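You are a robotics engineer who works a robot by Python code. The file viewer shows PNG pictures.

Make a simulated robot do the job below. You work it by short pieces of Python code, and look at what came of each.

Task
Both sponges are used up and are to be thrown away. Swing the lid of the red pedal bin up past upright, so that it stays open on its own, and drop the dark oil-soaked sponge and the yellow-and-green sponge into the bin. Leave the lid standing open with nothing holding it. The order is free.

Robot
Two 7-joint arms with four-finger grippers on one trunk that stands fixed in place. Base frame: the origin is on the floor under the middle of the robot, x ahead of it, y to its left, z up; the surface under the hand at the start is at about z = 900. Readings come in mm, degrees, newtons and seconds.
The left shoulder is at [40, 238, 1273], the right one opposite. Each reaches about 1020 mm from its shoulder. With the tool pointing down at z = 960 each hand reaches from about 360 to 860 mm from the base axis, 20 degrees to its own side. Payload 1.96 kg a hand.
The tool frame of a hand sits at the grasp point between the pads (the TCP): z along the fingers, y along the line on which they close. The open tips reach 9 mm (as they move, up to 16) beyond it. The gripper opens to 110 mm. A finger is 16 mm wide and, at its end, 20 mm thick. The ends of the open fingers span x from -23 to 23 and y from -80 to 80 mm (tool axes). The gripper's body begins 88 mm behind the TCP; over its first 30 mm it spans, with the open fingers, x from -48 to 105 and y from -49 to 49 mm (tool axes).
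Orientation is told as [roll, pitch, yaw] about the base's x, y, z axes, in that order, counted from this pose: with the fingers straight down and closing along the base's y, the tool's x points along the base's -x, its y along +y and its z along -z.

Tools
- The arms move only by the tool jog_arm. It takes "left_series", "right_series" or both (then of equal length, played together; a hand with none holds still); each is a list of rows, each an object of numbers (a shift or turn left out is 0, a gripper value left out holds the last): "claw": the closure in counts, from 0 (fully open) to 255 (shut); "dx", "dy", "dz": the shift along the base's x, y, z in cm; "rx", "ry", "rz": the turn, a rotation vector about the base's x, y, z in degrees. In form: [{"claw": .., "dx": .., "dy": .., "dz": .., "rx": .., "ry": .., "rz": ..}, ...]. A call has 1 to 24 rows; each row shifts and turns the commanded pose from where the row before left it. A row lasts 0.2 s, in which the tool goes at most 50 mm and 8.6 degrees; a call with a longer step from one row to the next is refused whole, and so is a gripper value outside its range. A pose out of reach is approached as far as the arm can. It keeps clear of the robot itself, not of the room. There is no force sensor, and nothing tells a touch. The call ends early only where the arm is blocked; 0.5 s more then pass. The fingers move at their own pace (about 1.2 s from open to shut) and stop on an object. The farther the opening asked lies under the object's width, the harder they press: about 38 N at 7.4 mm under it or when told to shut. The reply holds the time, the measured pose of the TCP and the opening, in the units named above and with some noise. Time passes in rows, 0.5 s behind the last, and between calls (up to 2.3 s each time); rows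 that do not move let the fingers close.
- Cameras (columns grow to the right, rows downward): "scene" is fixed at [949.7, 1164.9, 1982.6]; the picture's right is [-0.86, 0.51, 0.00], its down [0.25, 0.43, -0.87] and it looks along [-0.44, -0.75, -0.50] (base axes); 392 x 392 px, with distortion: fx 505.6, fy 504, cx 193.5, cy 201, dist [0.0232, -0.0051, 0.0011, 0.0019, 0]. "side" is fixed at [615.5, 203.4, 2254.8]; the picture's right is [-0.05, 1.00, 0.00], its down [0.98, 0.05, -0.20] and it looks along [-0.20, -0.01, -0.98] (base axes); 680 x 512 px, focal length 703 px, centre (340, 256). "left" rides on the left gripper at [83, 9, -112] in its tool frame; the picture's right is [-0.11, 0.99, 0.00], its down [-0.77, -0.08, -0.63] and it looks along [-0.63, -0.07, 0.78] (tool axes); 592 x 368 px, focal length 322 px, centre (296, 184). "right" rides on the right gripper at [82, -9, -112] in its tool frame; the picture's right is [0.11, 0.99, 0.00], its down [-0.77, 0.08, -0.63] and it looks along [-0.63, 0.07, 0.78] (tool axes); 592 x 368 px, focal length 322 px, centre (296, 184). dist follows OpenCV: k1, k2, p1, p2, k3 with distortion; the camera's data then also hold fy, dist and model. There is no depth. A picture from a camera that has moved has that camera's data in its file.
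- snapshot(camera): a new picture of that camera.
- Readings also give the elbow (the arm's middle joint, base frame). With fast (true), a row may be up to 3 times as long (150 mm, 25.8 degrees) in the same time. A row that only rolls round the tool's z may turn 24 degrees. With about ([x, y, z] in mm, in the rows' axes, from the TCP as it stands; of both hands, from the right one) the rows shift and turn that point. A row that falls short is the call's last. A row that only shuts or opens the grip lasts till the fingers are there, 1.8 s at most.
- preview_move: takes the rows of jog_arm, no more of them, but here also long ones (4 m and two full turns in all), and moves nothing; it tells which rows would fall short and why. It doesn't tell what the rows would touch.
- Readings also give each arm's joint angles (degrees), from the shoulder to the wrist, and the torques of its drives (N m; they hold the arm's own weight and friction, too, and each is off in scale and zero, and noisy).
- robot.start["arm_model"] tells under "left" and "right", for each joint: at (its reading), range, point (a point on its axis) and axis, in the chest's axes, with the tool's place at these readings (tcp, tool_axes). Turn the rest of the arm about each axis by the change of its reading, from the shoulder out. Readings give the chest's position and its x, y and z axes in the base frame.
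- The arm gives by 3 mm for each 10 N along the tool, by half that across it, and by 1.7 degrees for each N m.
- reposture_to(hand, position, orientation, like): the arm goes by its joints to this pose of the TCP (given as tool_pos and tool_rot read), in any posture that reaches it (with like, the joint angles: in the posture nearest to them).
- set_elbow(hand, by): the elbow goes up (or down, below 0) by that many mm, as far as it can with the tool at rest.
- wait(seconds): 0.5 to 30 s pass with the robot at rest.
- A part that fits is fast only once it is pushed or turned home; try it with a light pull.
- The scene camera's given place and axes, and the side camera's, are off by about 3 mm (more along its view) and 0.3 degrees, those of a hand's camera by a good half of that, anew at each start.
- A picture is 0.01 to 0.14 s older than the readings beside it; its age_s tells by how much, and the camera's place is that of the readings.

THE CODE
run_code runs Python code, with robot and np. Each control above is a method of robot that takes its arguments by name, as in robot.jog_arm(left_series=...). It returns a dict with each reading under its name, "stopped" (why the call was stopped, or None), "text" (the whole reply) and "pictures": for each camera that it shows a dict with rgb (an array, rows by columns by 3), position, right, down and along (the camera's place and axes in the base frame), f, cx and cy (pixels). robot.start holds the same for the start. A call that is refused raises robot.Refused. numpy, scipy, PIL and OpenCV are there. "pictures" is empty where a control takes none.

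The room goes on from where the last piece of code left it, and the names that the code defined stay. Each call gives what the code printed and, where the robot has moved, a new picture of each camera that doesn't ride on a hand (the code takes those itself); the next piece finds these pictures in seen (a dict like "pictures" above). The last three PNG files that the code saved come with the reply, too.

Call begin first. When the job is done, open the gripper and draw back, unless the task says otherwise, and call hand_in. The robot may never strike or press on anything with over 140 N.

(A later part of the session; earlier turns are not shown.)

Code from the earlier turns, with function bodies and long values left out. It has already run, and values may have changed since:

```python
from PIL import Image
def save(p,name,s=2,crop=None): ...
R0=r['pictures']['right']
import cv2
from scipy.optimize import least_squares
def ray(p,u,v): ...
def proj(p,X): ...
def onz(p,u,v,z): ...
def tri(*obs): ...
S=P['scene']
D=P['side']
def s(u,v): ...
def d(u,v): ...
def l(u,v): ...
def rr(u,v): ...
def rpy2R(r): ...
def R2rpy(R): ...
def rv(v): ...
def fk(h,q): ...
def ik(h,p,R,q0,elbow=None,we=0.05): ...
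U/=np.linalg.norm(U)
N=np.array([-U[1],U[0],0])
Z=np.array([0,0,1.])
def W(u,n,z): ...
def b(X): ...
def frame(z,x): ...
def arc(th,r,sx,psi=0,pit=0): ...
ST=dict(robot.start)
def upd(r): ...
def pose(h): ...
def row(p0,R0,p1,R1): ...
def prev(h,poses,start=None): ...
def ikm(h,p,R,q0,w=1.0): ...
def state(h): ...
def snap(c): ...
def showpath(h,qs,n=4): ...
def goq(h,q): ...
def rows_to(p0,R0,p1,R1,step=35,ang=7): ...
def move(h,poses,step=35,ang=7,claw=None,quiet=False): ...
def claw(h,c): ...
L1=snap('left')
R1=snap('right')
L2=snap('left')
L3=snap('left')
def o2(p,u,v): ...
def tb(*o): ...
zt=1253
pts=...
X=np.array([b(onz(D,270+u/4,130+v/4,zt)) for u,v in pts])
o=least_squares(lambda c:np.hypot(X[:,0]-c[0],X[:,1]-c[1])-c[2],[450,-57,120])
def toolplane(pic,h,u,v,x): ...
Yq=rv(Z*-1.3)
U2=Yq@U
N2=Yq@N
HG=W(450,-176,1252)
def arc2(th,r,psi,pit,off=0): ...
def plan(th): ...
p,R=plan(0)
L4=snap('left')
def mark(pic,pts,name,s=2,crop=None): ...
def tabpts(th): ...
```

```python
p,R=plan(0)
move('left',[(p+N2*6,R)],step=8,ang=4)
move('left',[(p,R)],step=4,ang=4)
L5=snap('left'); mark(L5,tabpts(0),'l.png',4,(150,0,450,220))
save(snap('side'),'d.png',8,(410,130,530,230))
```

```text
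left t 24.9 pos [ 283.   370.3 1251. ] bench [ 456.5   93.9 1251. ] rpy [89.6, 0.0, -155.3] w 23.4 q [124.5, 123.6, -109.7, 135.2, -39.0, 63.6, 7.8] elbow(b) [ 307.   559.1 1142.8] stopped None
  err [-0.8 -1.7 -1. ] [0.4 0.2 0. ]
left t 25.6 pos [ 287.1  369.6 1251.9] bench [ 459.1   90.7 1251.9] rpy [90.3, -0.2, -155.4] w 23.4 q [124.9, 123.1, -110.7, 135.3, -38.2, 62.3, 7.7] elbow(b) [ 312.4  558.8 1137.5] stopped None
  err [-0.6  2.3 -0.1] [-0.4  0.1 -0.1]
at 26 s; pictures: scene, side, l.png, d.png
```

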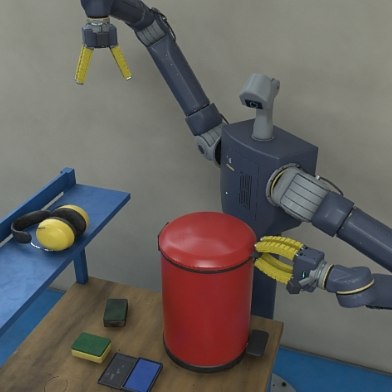

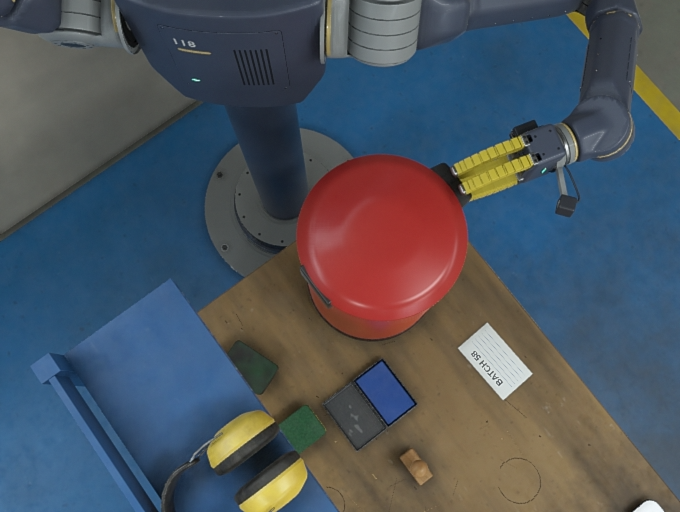

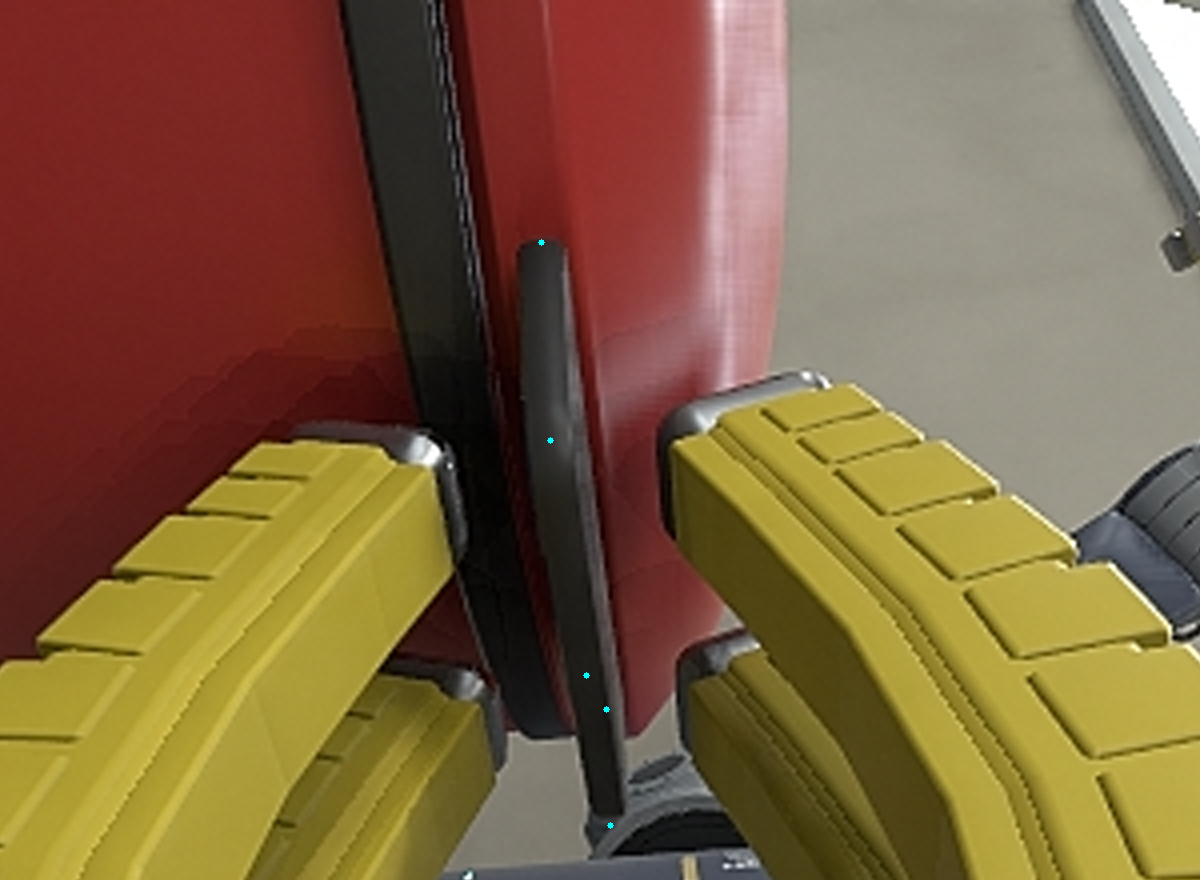

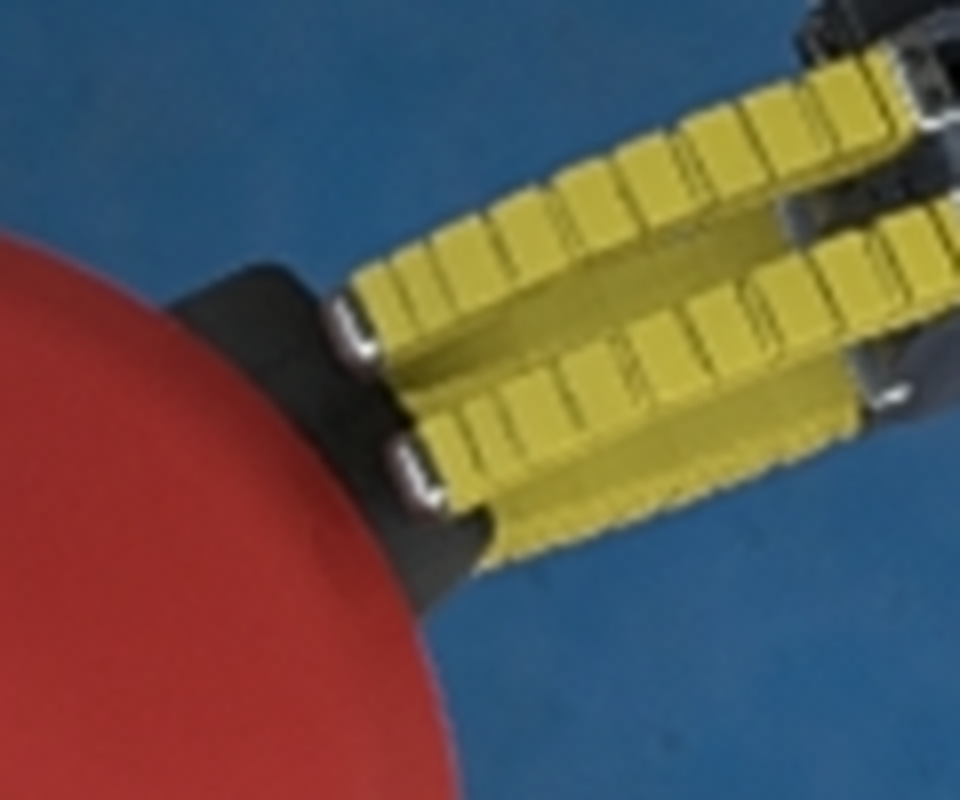

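```python
def look(th):
    Lx=snap('left'); mark(Lx,tabpts(th),'l.png',3,(130,0,470,260))
    Rx=snap('right'); save(Rx,'r.png',2); return Lx,Rx
move('left',[plan(t) for t in [1.5,3,5,8,11,14,17,20]],step=15,ang=4)
L6,R6=look(18)
```

```text
left t 27.7 pos [ 300.3  352.5 1342.1] bench [ 457.9   69.1 1342.1] rpy [70.4, -4.7, -153.6] w 23.4 q [116.0, 107.4, -79.5, 133.6, -51.2, 70.4, 41.6] elbow(b) [ 399.1  540.8 1232.7] stopped None
  err [ 1.5 -1.2  0.2] [ 0.2  0.  -0.1]
at 28 s; pictures: scene, side, l.png, r.png
```

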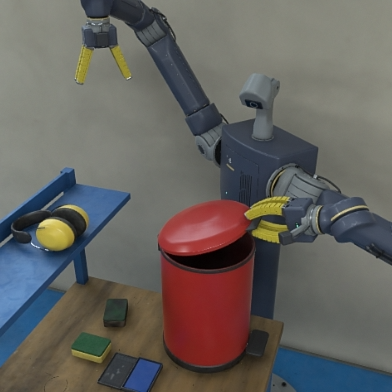

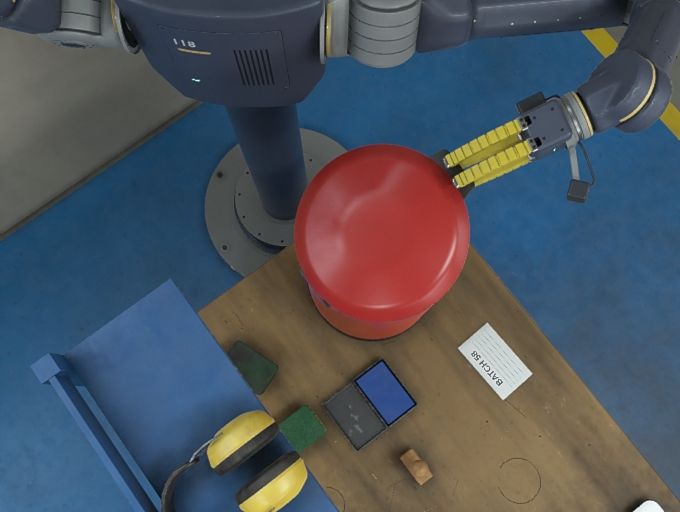

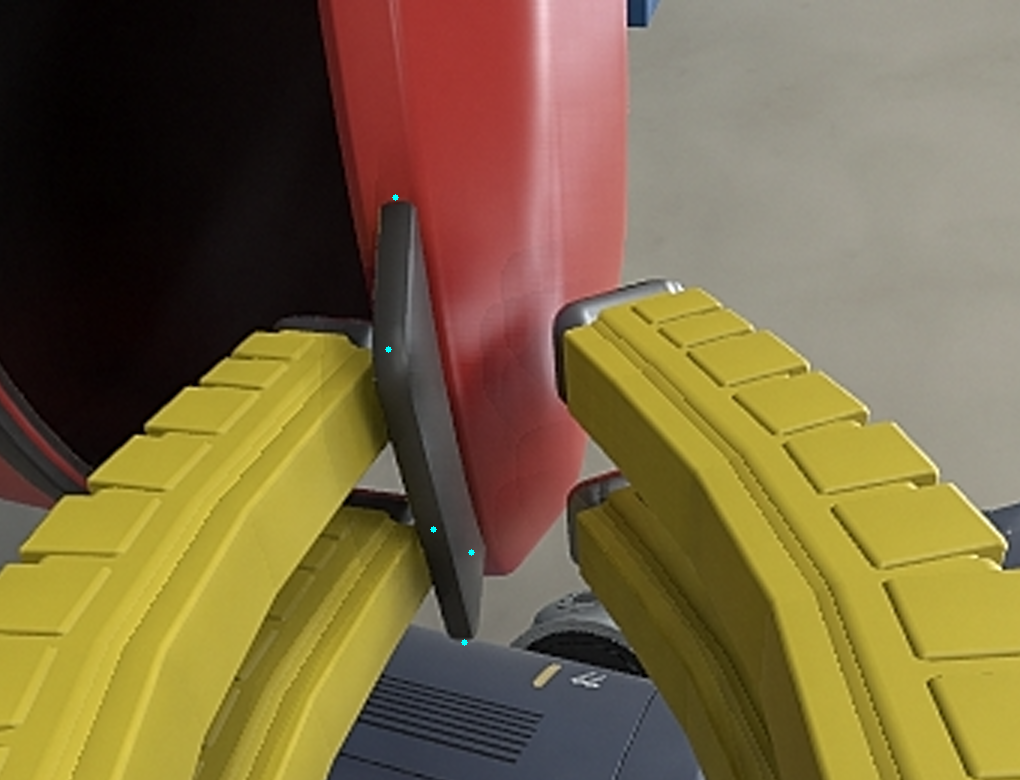

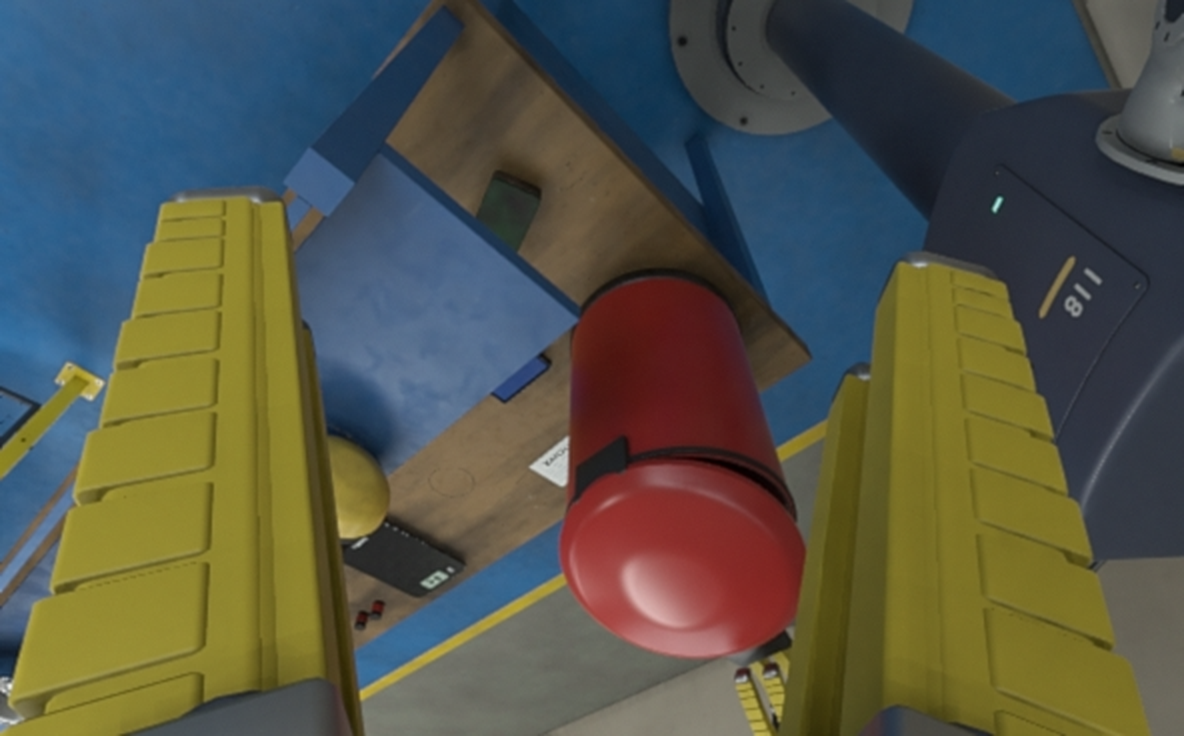

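```python
print(prev('left',[plan(t) for t in range(24,116,8)]))
move('left',[plan(t) for t in np.arange(22.5,55.1,2.5)],step=15,ang=4)
L7,R7=look(53)
```

```text
every row is in reach
left t 30.9 pos [ 359.7  275.6 1468.7] bench [ 452.3  -27.9 1468.7] rpy [36.0, -1.5, -141.3] w 23.4 q [129.4, 64.8, -66.5, 117.5, -88.8, 115.2, 72.0] elbow(b) [ 559.5  341.8 1420.5] stopped None
  err [ 0.4 -2.6  2.2] [-0.2 -0.   0. ]
at 31 s; pictures: scene, side, l.png, r.png
```

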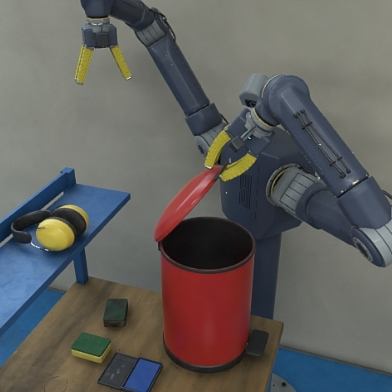

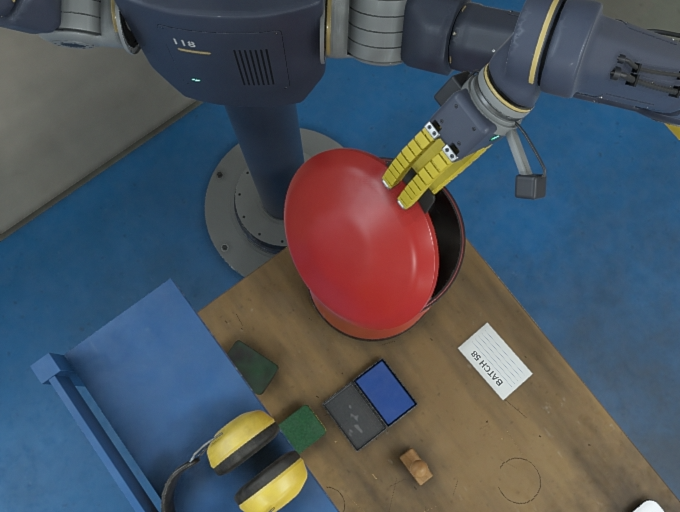

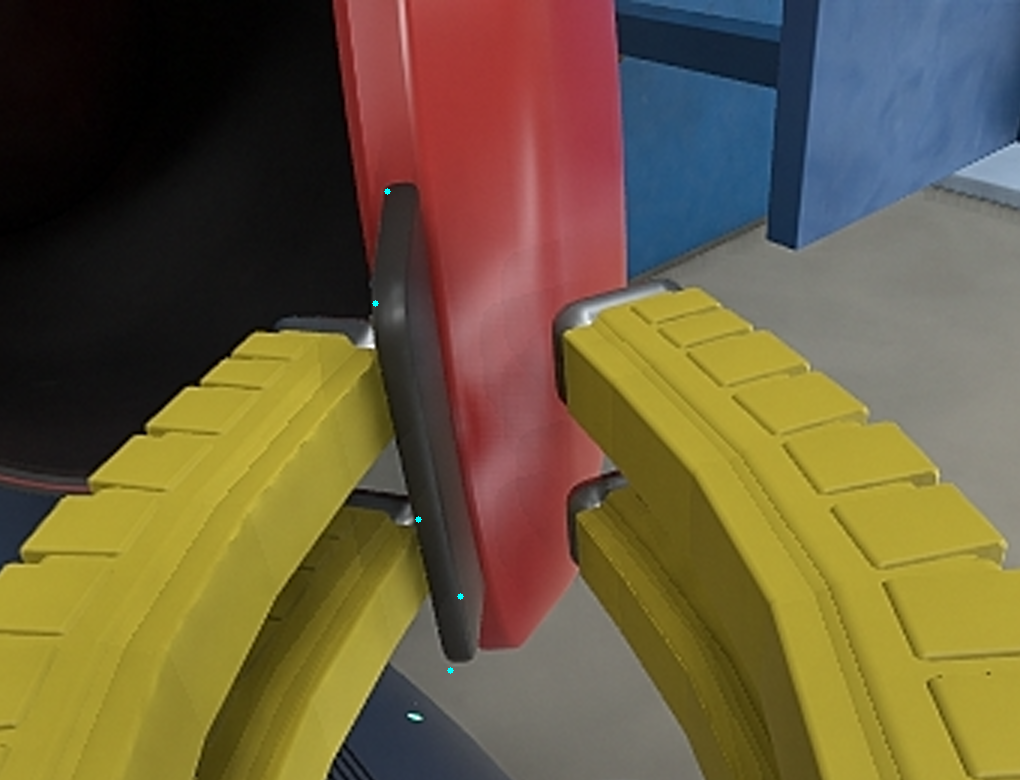

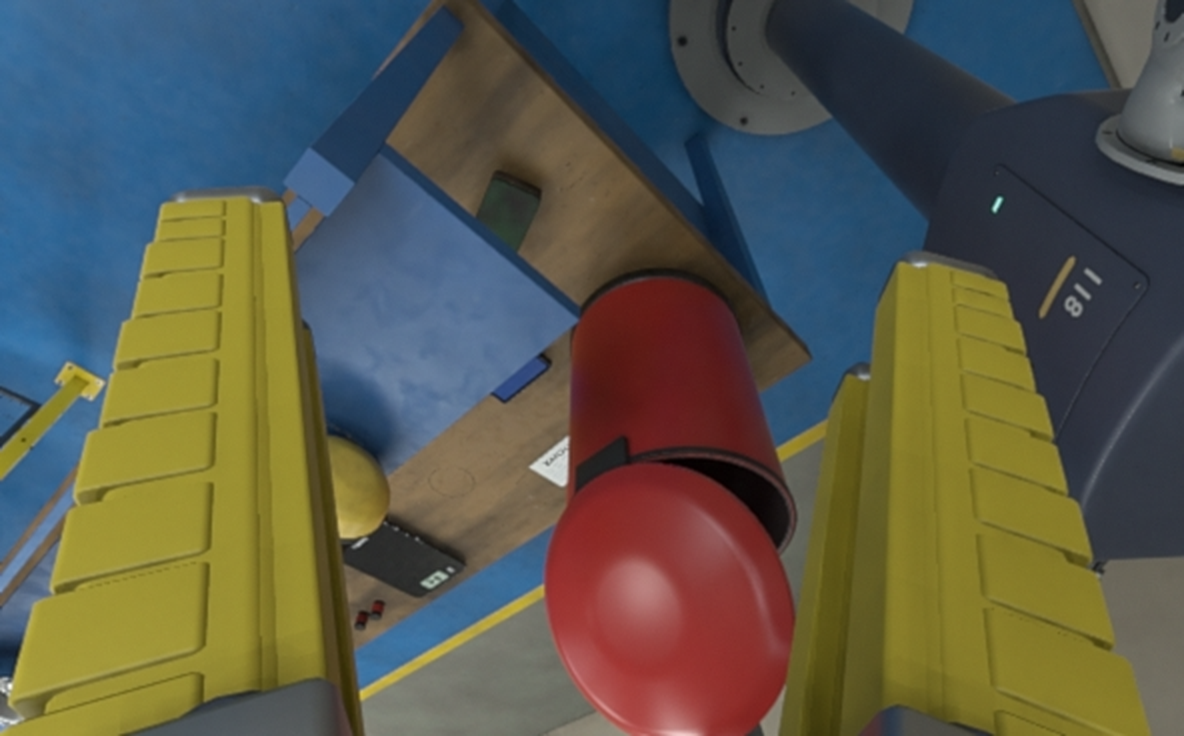

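```python
move('left',[plan(t) for t in np.arange(57.5,90.1,2.5)],step=15,ang=4)
L8,R8=look(88)
```

```text
left t 34.1 pos [ 451.7  165.1 1511.9] bench [ 449.3 -171.6 1511.9] rpy [6.8, 1.7, -140.3] w 23.4 q [140.3, 32.8, -90.4, 89.4, -102.5, 139.6, 51.3] elbow(b) [ 514.4  150.5 1572.9] stopped None
  err [-2.6  2.3 -2. ] [-0.2 -0.  -0.2]
at 34 s; pictures: scene, side, l.png, r.png
```

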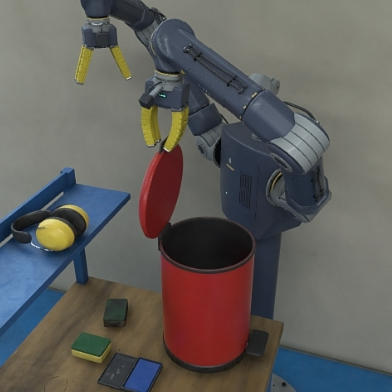

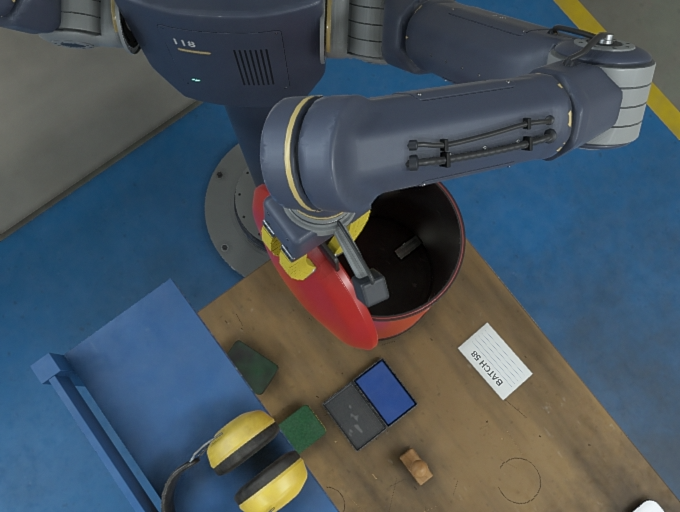

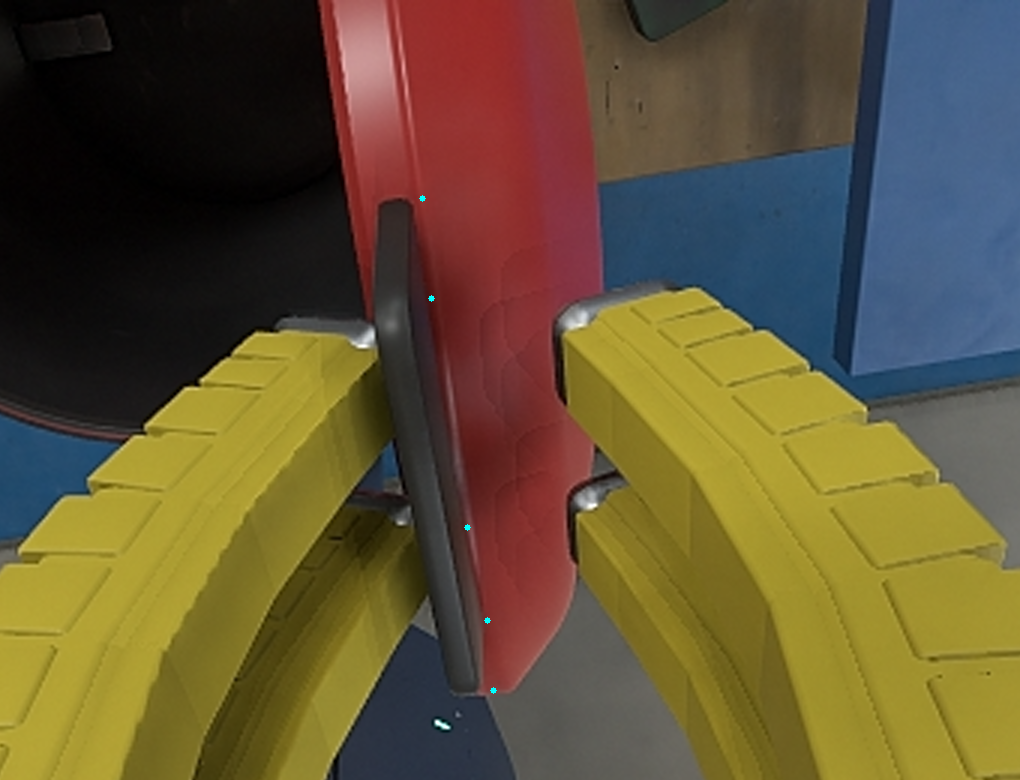

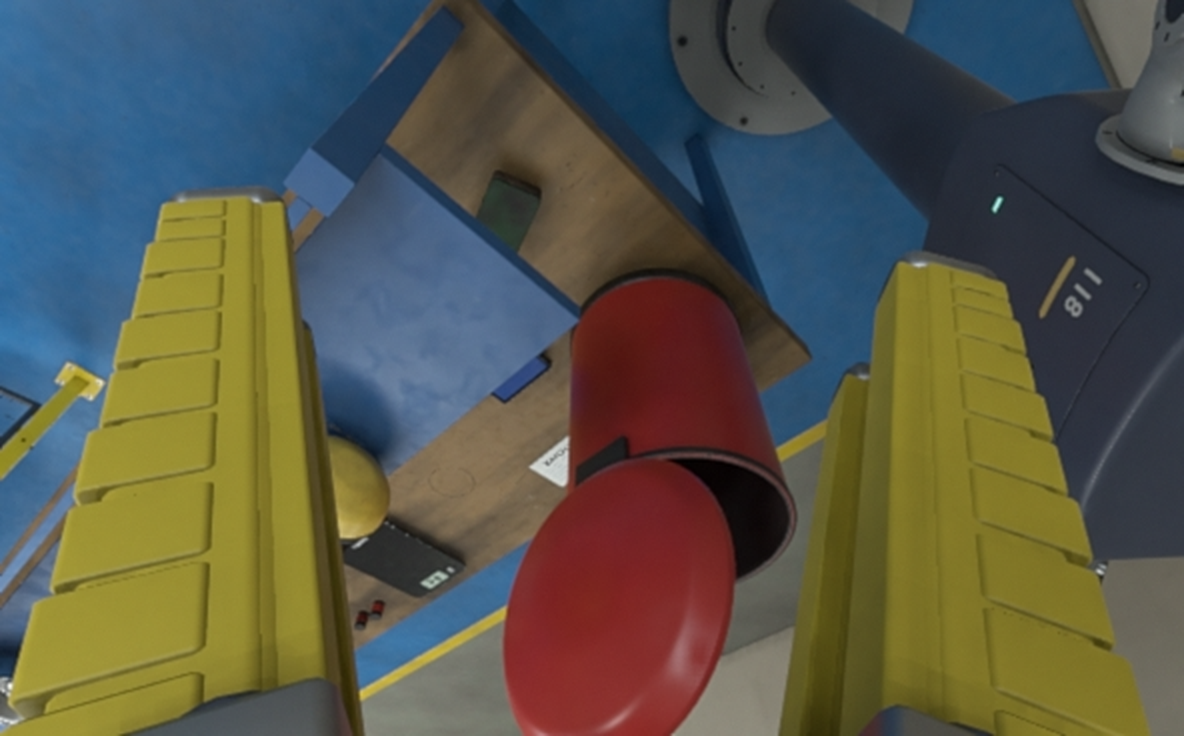

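```python
ims=[]
for th in [93,96,99]:
    move('left',[plan(th-1.5),plan(th)],step=10,ang=4)
    Lx=snap('left'); ims.append(np.asarray(Lx['rgb'])[0:260,180:420]); print(ST['left_joint torques'])
save({'rgb':np.hstack(ims)},'l.png',2)
R9=snap('right'); save(R9,'r.png',2)
```

```text
left t 35.1 pos [ 464.9  152.9 1514.1] bench [ 451.2 -189.5 1514.1] rpy [4.1, 2.1, -140.3] w 23.4 q [141.1, 29.2, -93.6, 85.3, -103.3, 141.5, 47.7] elbow(b) [ 497.6  131.2 1585.8] stopped None
  err [1.9 0.6 0.5] [ 0.1 -0.1 -0.1]
[20.08, -4.31, 9.96, -4.43, 0.04, -0.2, -0.04]
left t 35.9 pos [ 472.1  140.5 1511.7] bench [ 448.5 -203.6 1511.7] rpy [1.5, 2.3, -140.0] w 23.4 q [141.5, 26.4, -96.0, 83.0, -103.8, 142.9, 45.7] elbow(b) [ 491.7  108.4 1591.3] stopped None
  err [ 0.4 -1.3 -0.9] [ 0.2 -0.   0.3]
[21.82, -2.0, 9.71, -4.43, 0.01, -0.09, 0.0]
left t 36.7 pos [ 479.2  133.7 1511.7] bench [ 449.4 -213.4 1511.7] rpy [-0.7, 2.1, -140.1] w 23.4 q [142.0, 24.0, -98.8, 80.1, -103.9, 144.7, 42.5] elbow(b) [ 480.6   94.8 1598.2] stopped None
  err [-1.1  2.3  0.8] [-0.3  0.1  0.2]
[21.29, -3.82, 8.98, -5.54, -0.03, -0.31, -0.02]
at 37 s; pictures: scene, side, l.png, r.png
```

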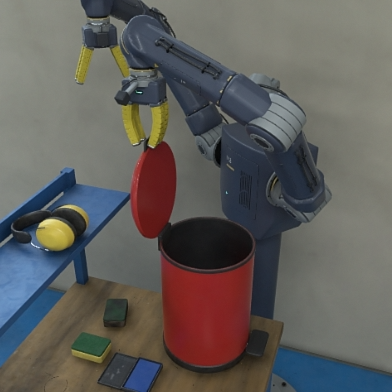

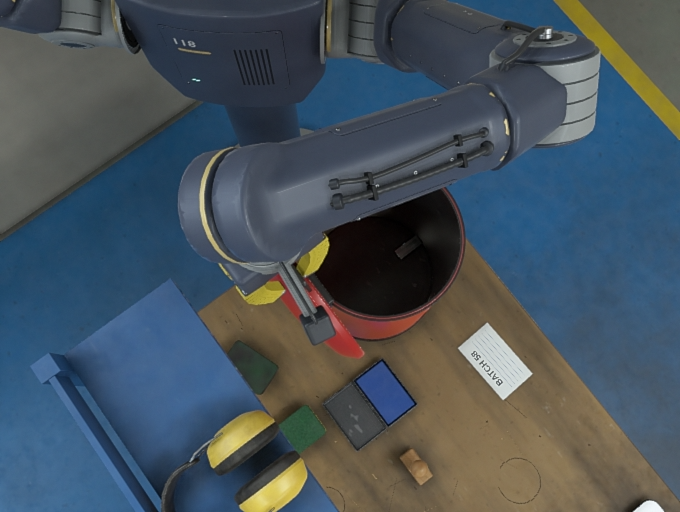

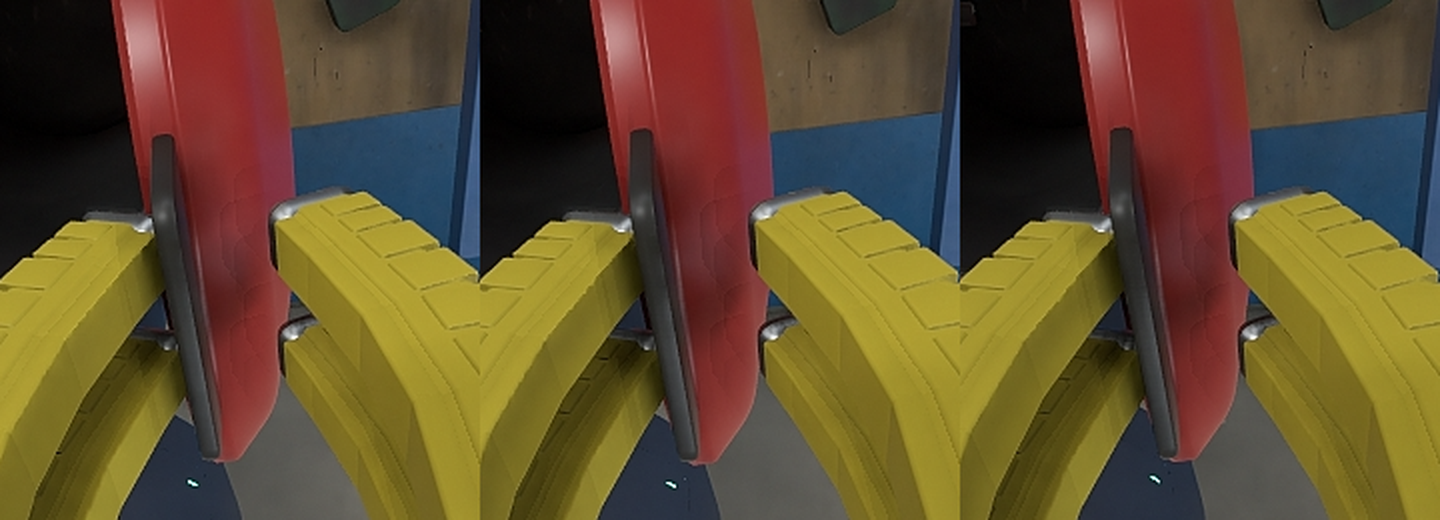

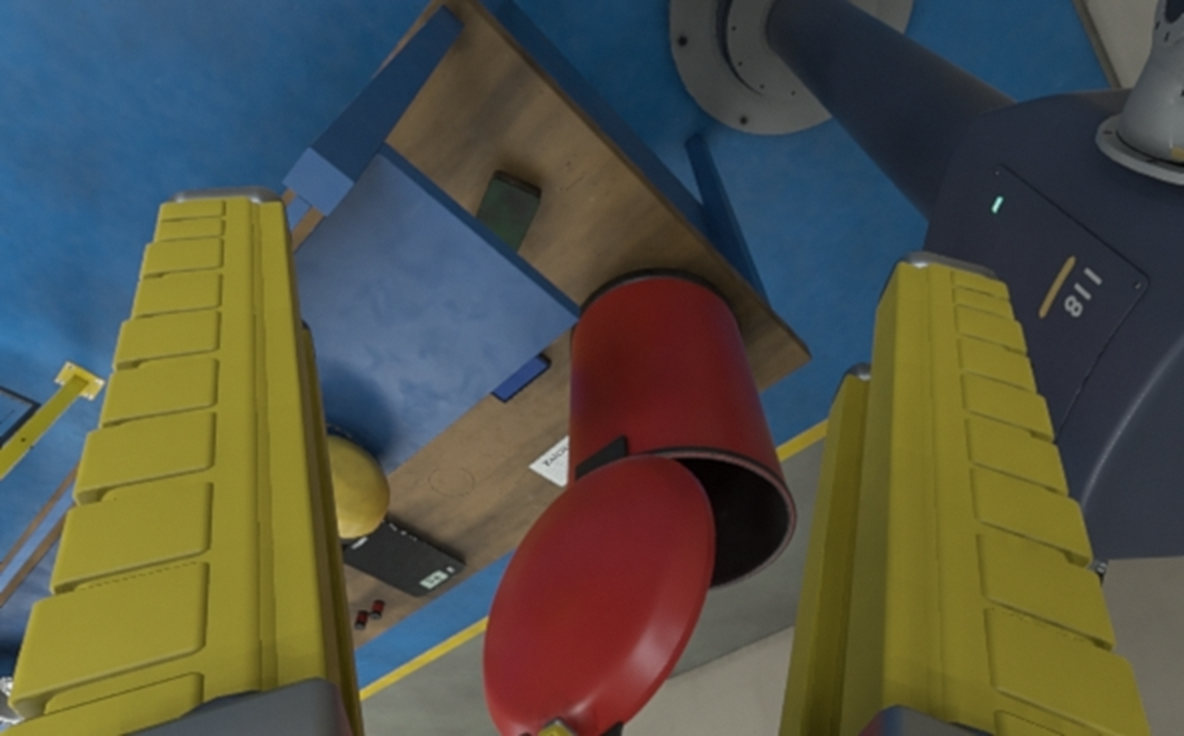

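```python
def shift(A,Bp,box):
    x0,y0,x1,y1=box
    a=cv2.cvtColor(np.asarray(A['rgb']).astype(np.uint8),cv2.COLOR_RGB2LAB).astype(np.float32)
    c=cv2.cvtColor(np.asarray(Bp['rgb']).astype(np.uint8),cv2.COLOR_RGB2LAB).astype(np.float32)
    T=a[y0:y1,x0:x1]; I=c[y0-6:y1+6,x0-6:x1+6]
    T=cv2.resize(T,None,fx=4,fy=4,interpolation=cv2.INTER_CUBIC);I=cv2.resize(I,None,fx=4,fy=4,interpolation=cv2.INTER_CUBIC)
    m=cv2.matchTemplate(I,T,cv2.TM_CCOEFF_NORMED);_,v,_,loc=cv2.minMaxLoc(m)
    return (loc[0]/4-6,loc[1]/4-6,round(v,2))
S9=snap('scene')
print('vs start',shift(S,S9,(158,290,260,375)))
ims=[]
for th in [101.5,104]:
    move('left',[plan(th-1.2),plan(th)],step=10,ang=4)
    Lx=snap('left'); ims.append(np.asarray(Lx['rgb'])[0:260,180:420]); print(ST['left_joint torques'])
    sh=shift(S9,snap('scene'),(185,225,262,280));print(sh)
    if abs(sh[0])>0.6: break
save({'rgb':np.hstack(ims)},'l.png',2)
R10=snap('right'); save(R10,'r.png',2)
```

```text
vs start (0.0, 0.0, 1.0)
left t 37.5 pos [ 485.6  121.8 1509.4] bench [ 446.4 -226.6 1509.4] rpy [-3.1, 2.6, -140.6] w 23.6 q [142.5, 21.2, -101.4, 77.5, -104.4, 146.0, 39.3] elbow(b) [ 470.6   77.5 1607.6] stopped None
  err [-1.9 -1.   0.5] [ 0.2  0.  -0.2]
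[20.17, -3.46, 8.41, -4.84, -0.08, -0.78, -0.03]
(-2.5, -1.75, 0.99)
at 38 s; pictures: scene, side, l.png, r.png
```

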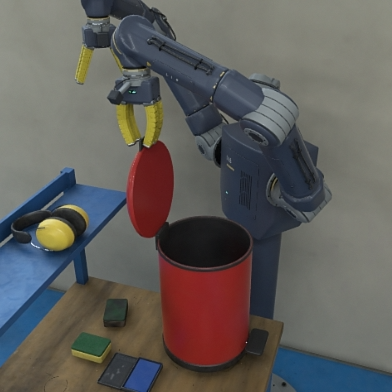

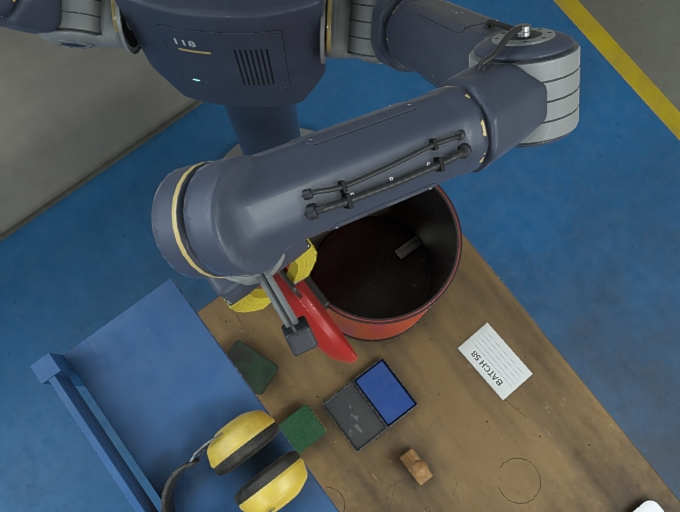

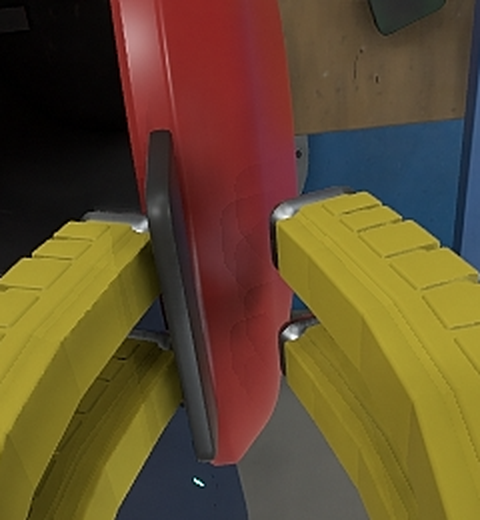

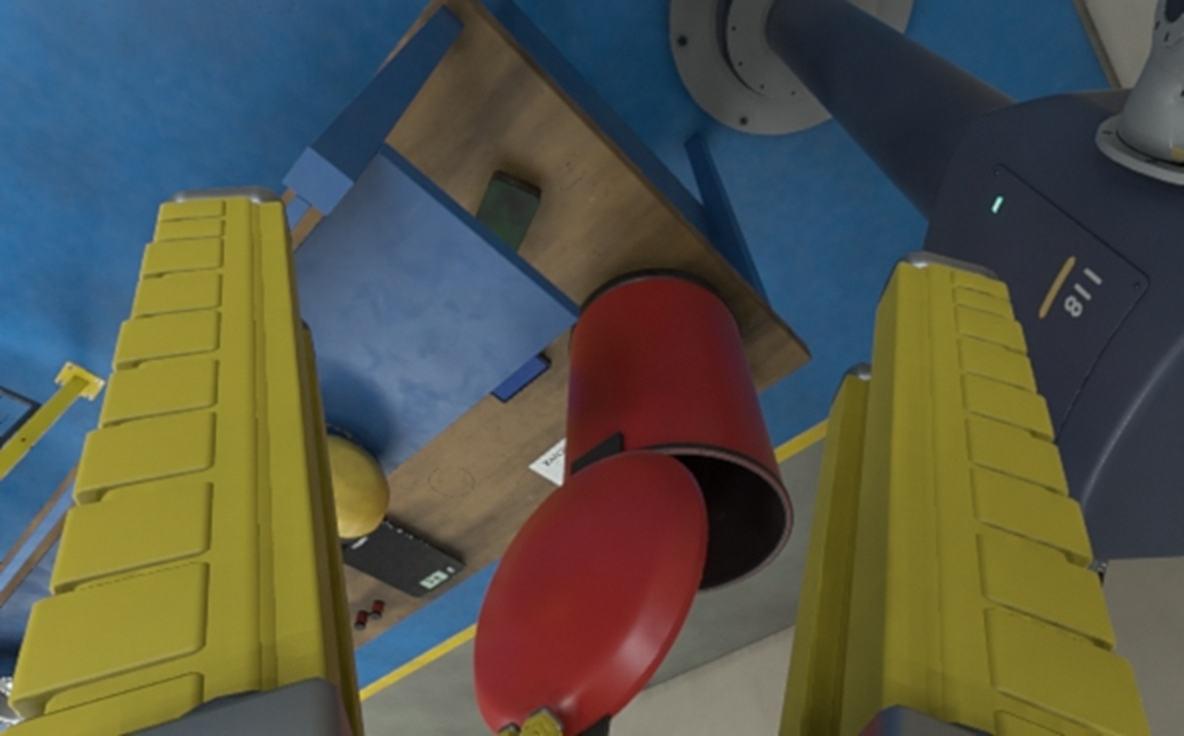

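```python
ims=[]
move('left',[plan(t) for t in [101,100.5,100,99.5,99,98.5,98]],step=10,ang=4)
Lx=snap('left'); ims.append(np.asarray(Lx['rgb'])[0:260,180:420]); print(ST['left_joint torques'],shift(S9,snap('scene'),(185,225,262,280)))
move('left',[plan(t) for t in [97.5,97,96.5,96.2]],step=10,ang=4)
Lx=snap('left'); ims.append(np.asarray(Lx['rgb'])[0:260,180:420]); print(ST['left_joint torques'],shift(S9,snap('scene'),(185,225,262,280)))
upd(robot.wait(seconds=3))
Lx=snap('left'); ims.append(np.asarray(Lx['rgb'])[0:260,180:420]); print(shift(S,snap('scene'),(158,290,260,375)))
save({'rgb':np.hstack(ims)},'l.png',2)
```

```text
left t 39.4 pos [ 481.   134.  1510.9] bench [ 451.  -214.3 1510.9] rpy [0.1, 2.5, -140.3] w 23.0 q [141.8, 24.4, -98.2, 80.6, -103.9, 143.6, 43.1] elbow(b) [ 487.2   98.1 1597.2] stopped None
  err [ 3.5 -0.9 -0.6] [ 0.1 -0.2  0. ]
[20.99, -2.57, 9.52, -4.77, 0.08, -0.1, -0.02] (-0.5, -1.0, 0.99)
left t 40.6 pos [ 471.4  140.8 1511.5] bench [ 448.2 -202.9 1511.5] rpy [1.4, 1.9, -140.4] w 23.0 q [141.6, 26.4, -96.5, 82.6, -103.2, 143.0, 45.0] elbow(b) [ 492.1  113.3 1591.7] stopped None
  err [-0.9 -0.3 -1. ] [-0.1  0.3 -0.1]
[20.84, -3.01, 9.4, -5.39, 0.1, -0.04, -0.11] (-0.5, -1.0, 1.0)
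(-0.25, -1.25, 0.99)
at 44 s; pictures: scene, side, l.png
```

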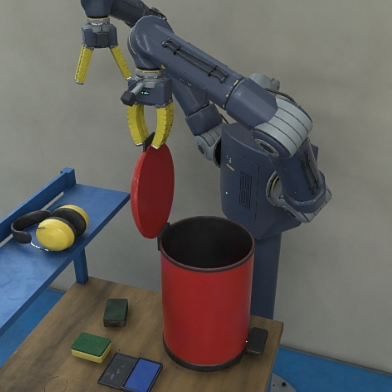

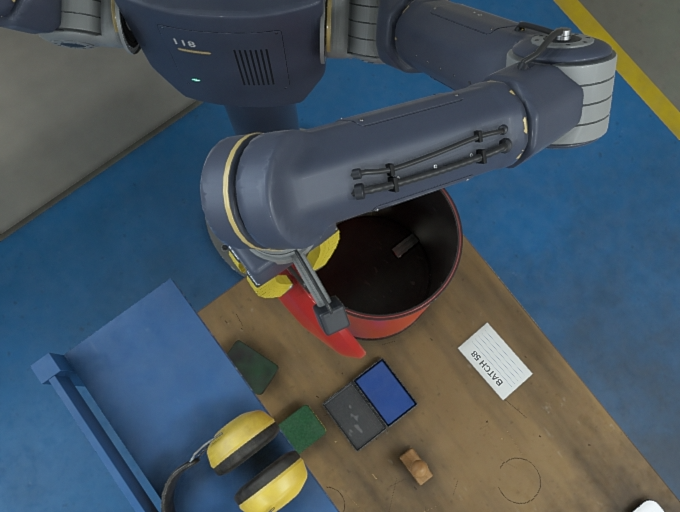

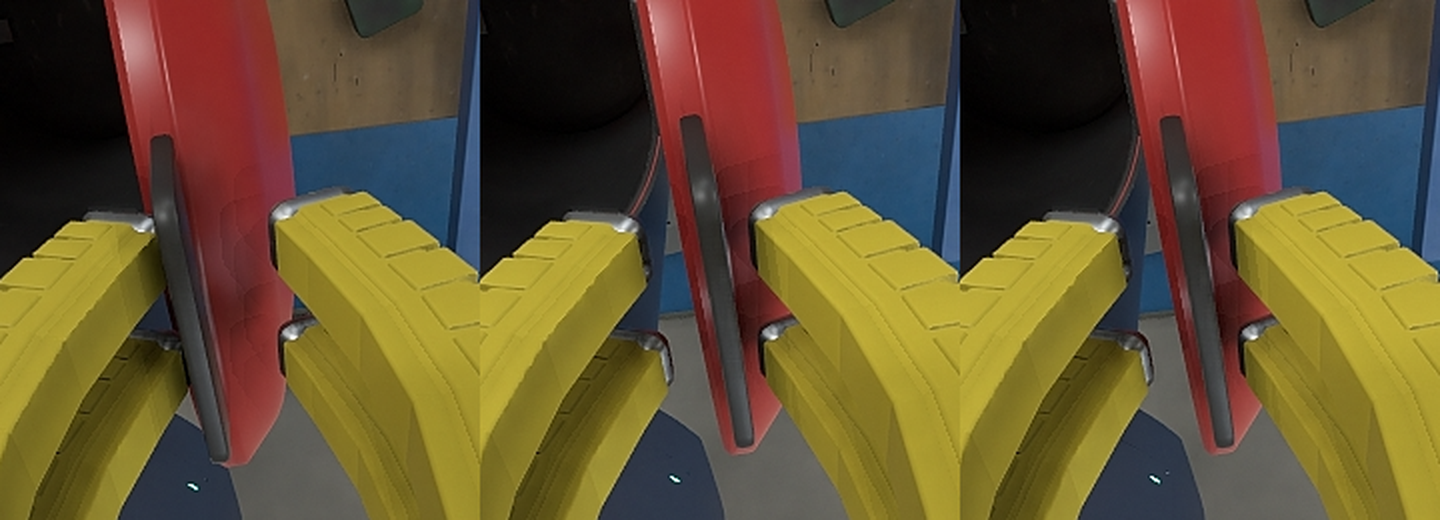

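```python
p,R=pose('left')
move('left',[(p+Z*30-N2*2,R)],step=6,ang=4)
La=snap('left')
t=prev('left',[(p+Z*70+N2*10,R)]);print(t)
move('left',[(p+Z*70+N2*10,R)],step=15,ang=4)
Lb=snap('left'); save({'rgb':np.vstack([La['rgb'],Lb['rgb']])},'l.png',1.6)
S10=snap('scene'); print(shift(S,S10,(158,290,260,375)),shift(S9,S10,(185,225,262,280)))
save(S10,'s.png',3)
```

```text
left t 45.1 pos [ 473.6  138.7 1543.4] bench [ 448.5 -205.9 1543.4] rpy [1.4, 1.9, -140.3] w 23.0 q [145.3, 23.8, -100.5, 76.4, -103.4, 146.4, 37.9] elbow(b) [ 469.6  107.8 1613.9] stopped None
  err [ 1.  -0.3  1.8] [-0.   0.   0.1]
every row is in reach
left t 46.2 pos [ 463.2  149.8 1579.6] bench [ 447.9 -190.7 1579.6] rpy [1.4, 1.9, -140.4] w 23.0 q [150.6, 21.6, -106.6, 70.3, -103.6, 151.5, 28.0] elbow(b) [ 438.   112.7 1638.4] stopped None
  err [-1.7  1.6 -2. ] [0. 0. 0.]
(-0.25, -1.25, 0.99) (-0.5, -1.0, 0.99)
at 46 s; pictures: scene, side, l.png, s.png
```

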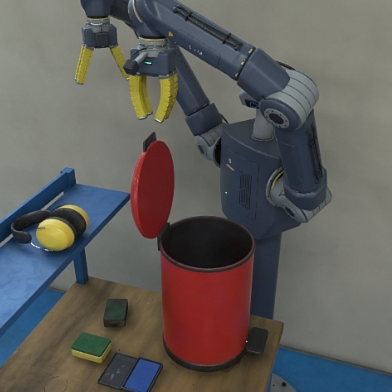

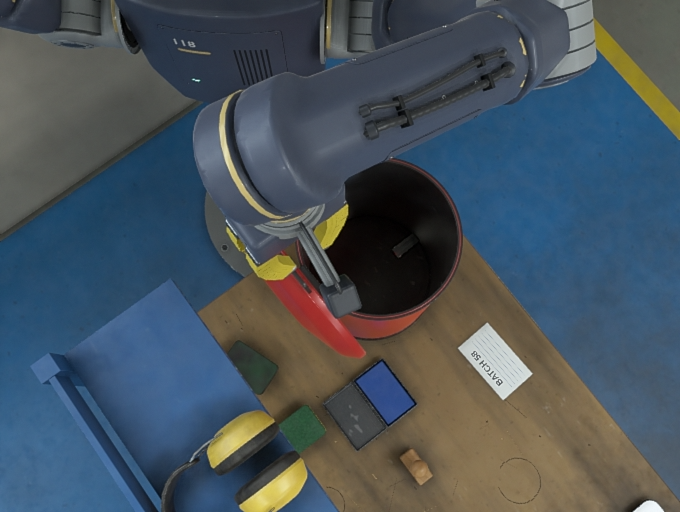

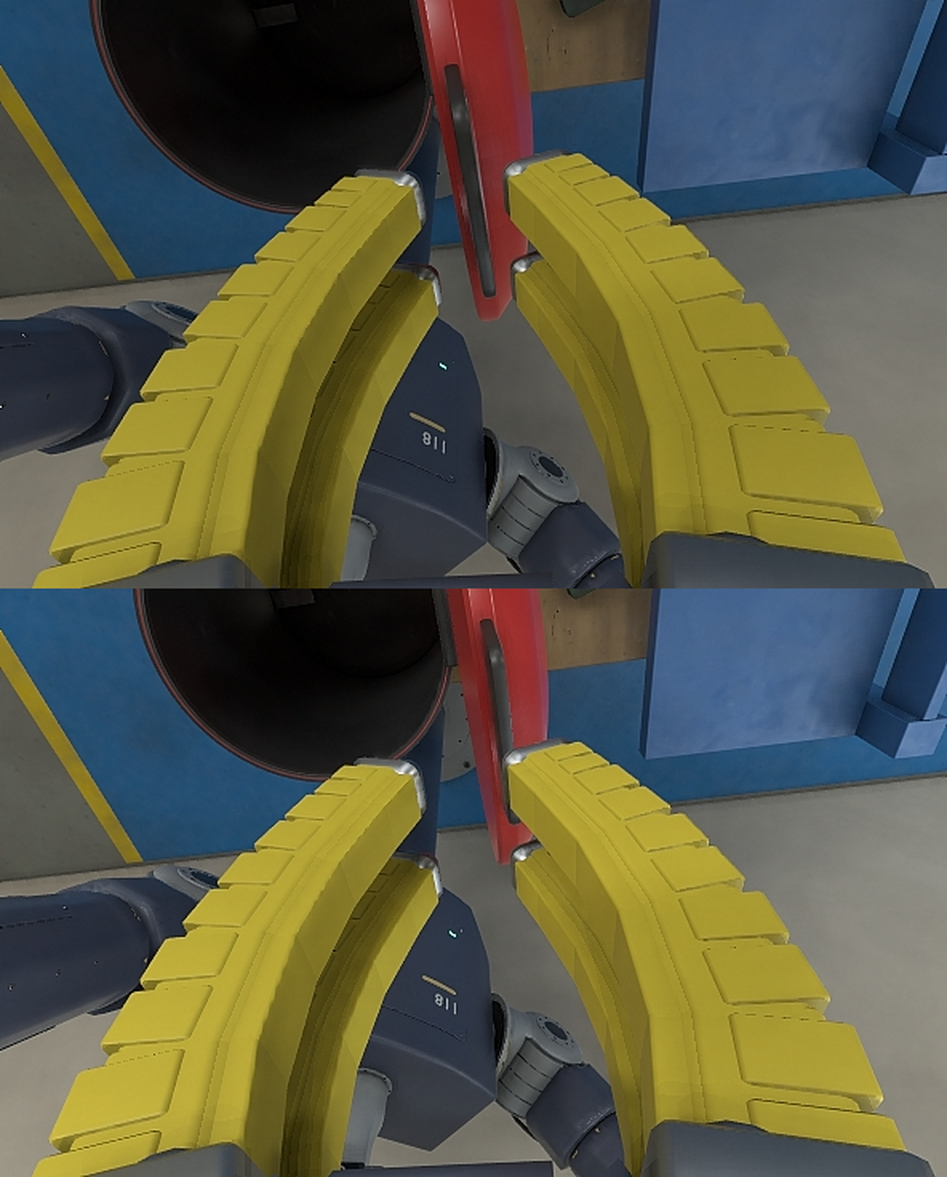

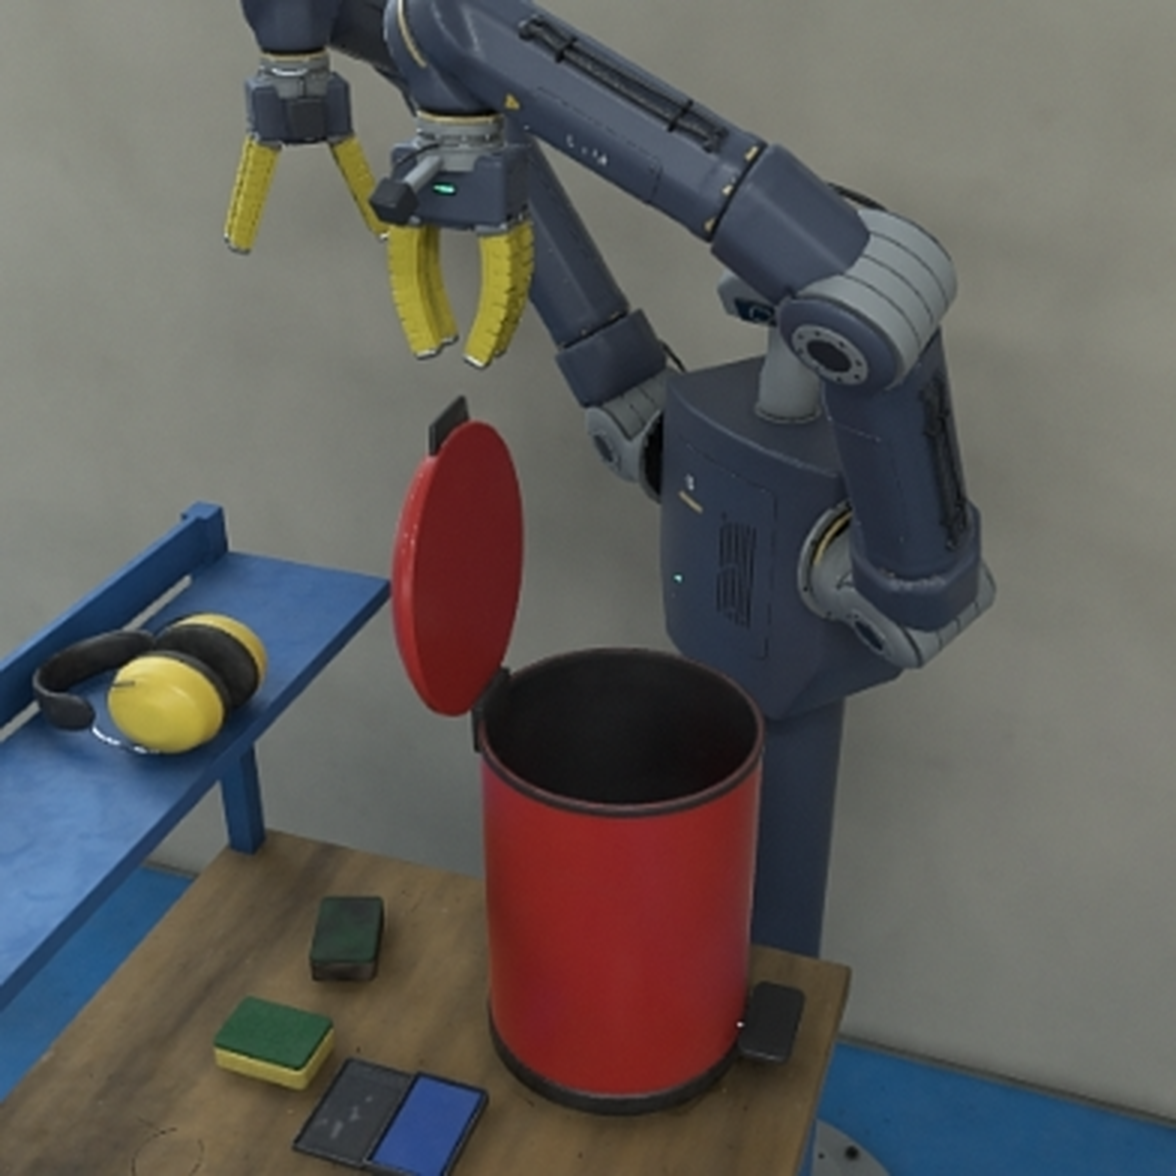

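```python
def o16(p,u,v):return (p,u/1.6,v/1.6)
print('shelf corner top',tb(o16(La,644,192),o16(Lb,646,757-589),o2(R1,578,320),d(341,558)))
print('shelf corner bot',tb(o16(La,638,178),o16(Lb,640,748-589),o2(R1,581,307)))
print('shelf back',tb(o2(R1,380,152),d(130,708),s(228,552)))
print('post foot',[b(onz(R1,u/2,v/2,900)) for u,v in [(445,6),(464,24),(457,40)]],[b(onz(S,u/3,v/3,900)) for u,v in [(228,848),(252,854),(265,840)]])
print('table',[b(onz(R1,u/2,v/2,900)) for u,v in [(472,0),(810,355),(425,10)]])
p,R=pose('left')
Ro=rv(U*-8)@R
ps=[(W(560,-120,1575),R),(W(720,-130,1500),R),(W(740,-170,1400),R)]
t=prev('left',ps);print(t)
if t.startswith('every'): move('left',ps,claw=0)
Lc=snap('left');save(Lc,'l.png',2)
```

```text
shelf corner top (array([ 318.1, -336.9, 1265.4]), [0.5, 0.6, 0.8, 1.4])
shelf corner bot (array([ 319.2, -335.8, 1245.1]), [2.3, 1.2, 2.7])
shelf back (array([ 311.6, -513.1, 1268.7]), [3.3, 4.0, 6.3])
post foot [array([ 312.3, -544.9,  900. ]), array([ 311.8, -520.1,  900. ]), array([ 329.7, -515.8,  900. ])] [array([ 332.5, -541.7,  900. ]), array([ 333.4, -510.9,  900. ]), array([ 306.8, -509.2,  900. ])]
table [array([ 287.7, -528.1,  900. ]), array([302.1, 130.2, 900. ]), array([ 330.3, -557.7,  900. ])]
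every row is in reach
left t 49.5 pos [ 671.5  355.1 1403. ] bench [ 739.8 -172.4 1403. ] rpy [1.3, 2.2, -140.4] w 110.0 q [130.3, 31.7, -115.5, 56.5, -109.9, 131.6, 12.6] elbow(b) [ 554.   108.  1516.6] stopped None
  err [ 1.4 -1.9  3. ] [ 0.3 -0.2  0. ]
at 49 s; pictures: scene, side, l.png
```

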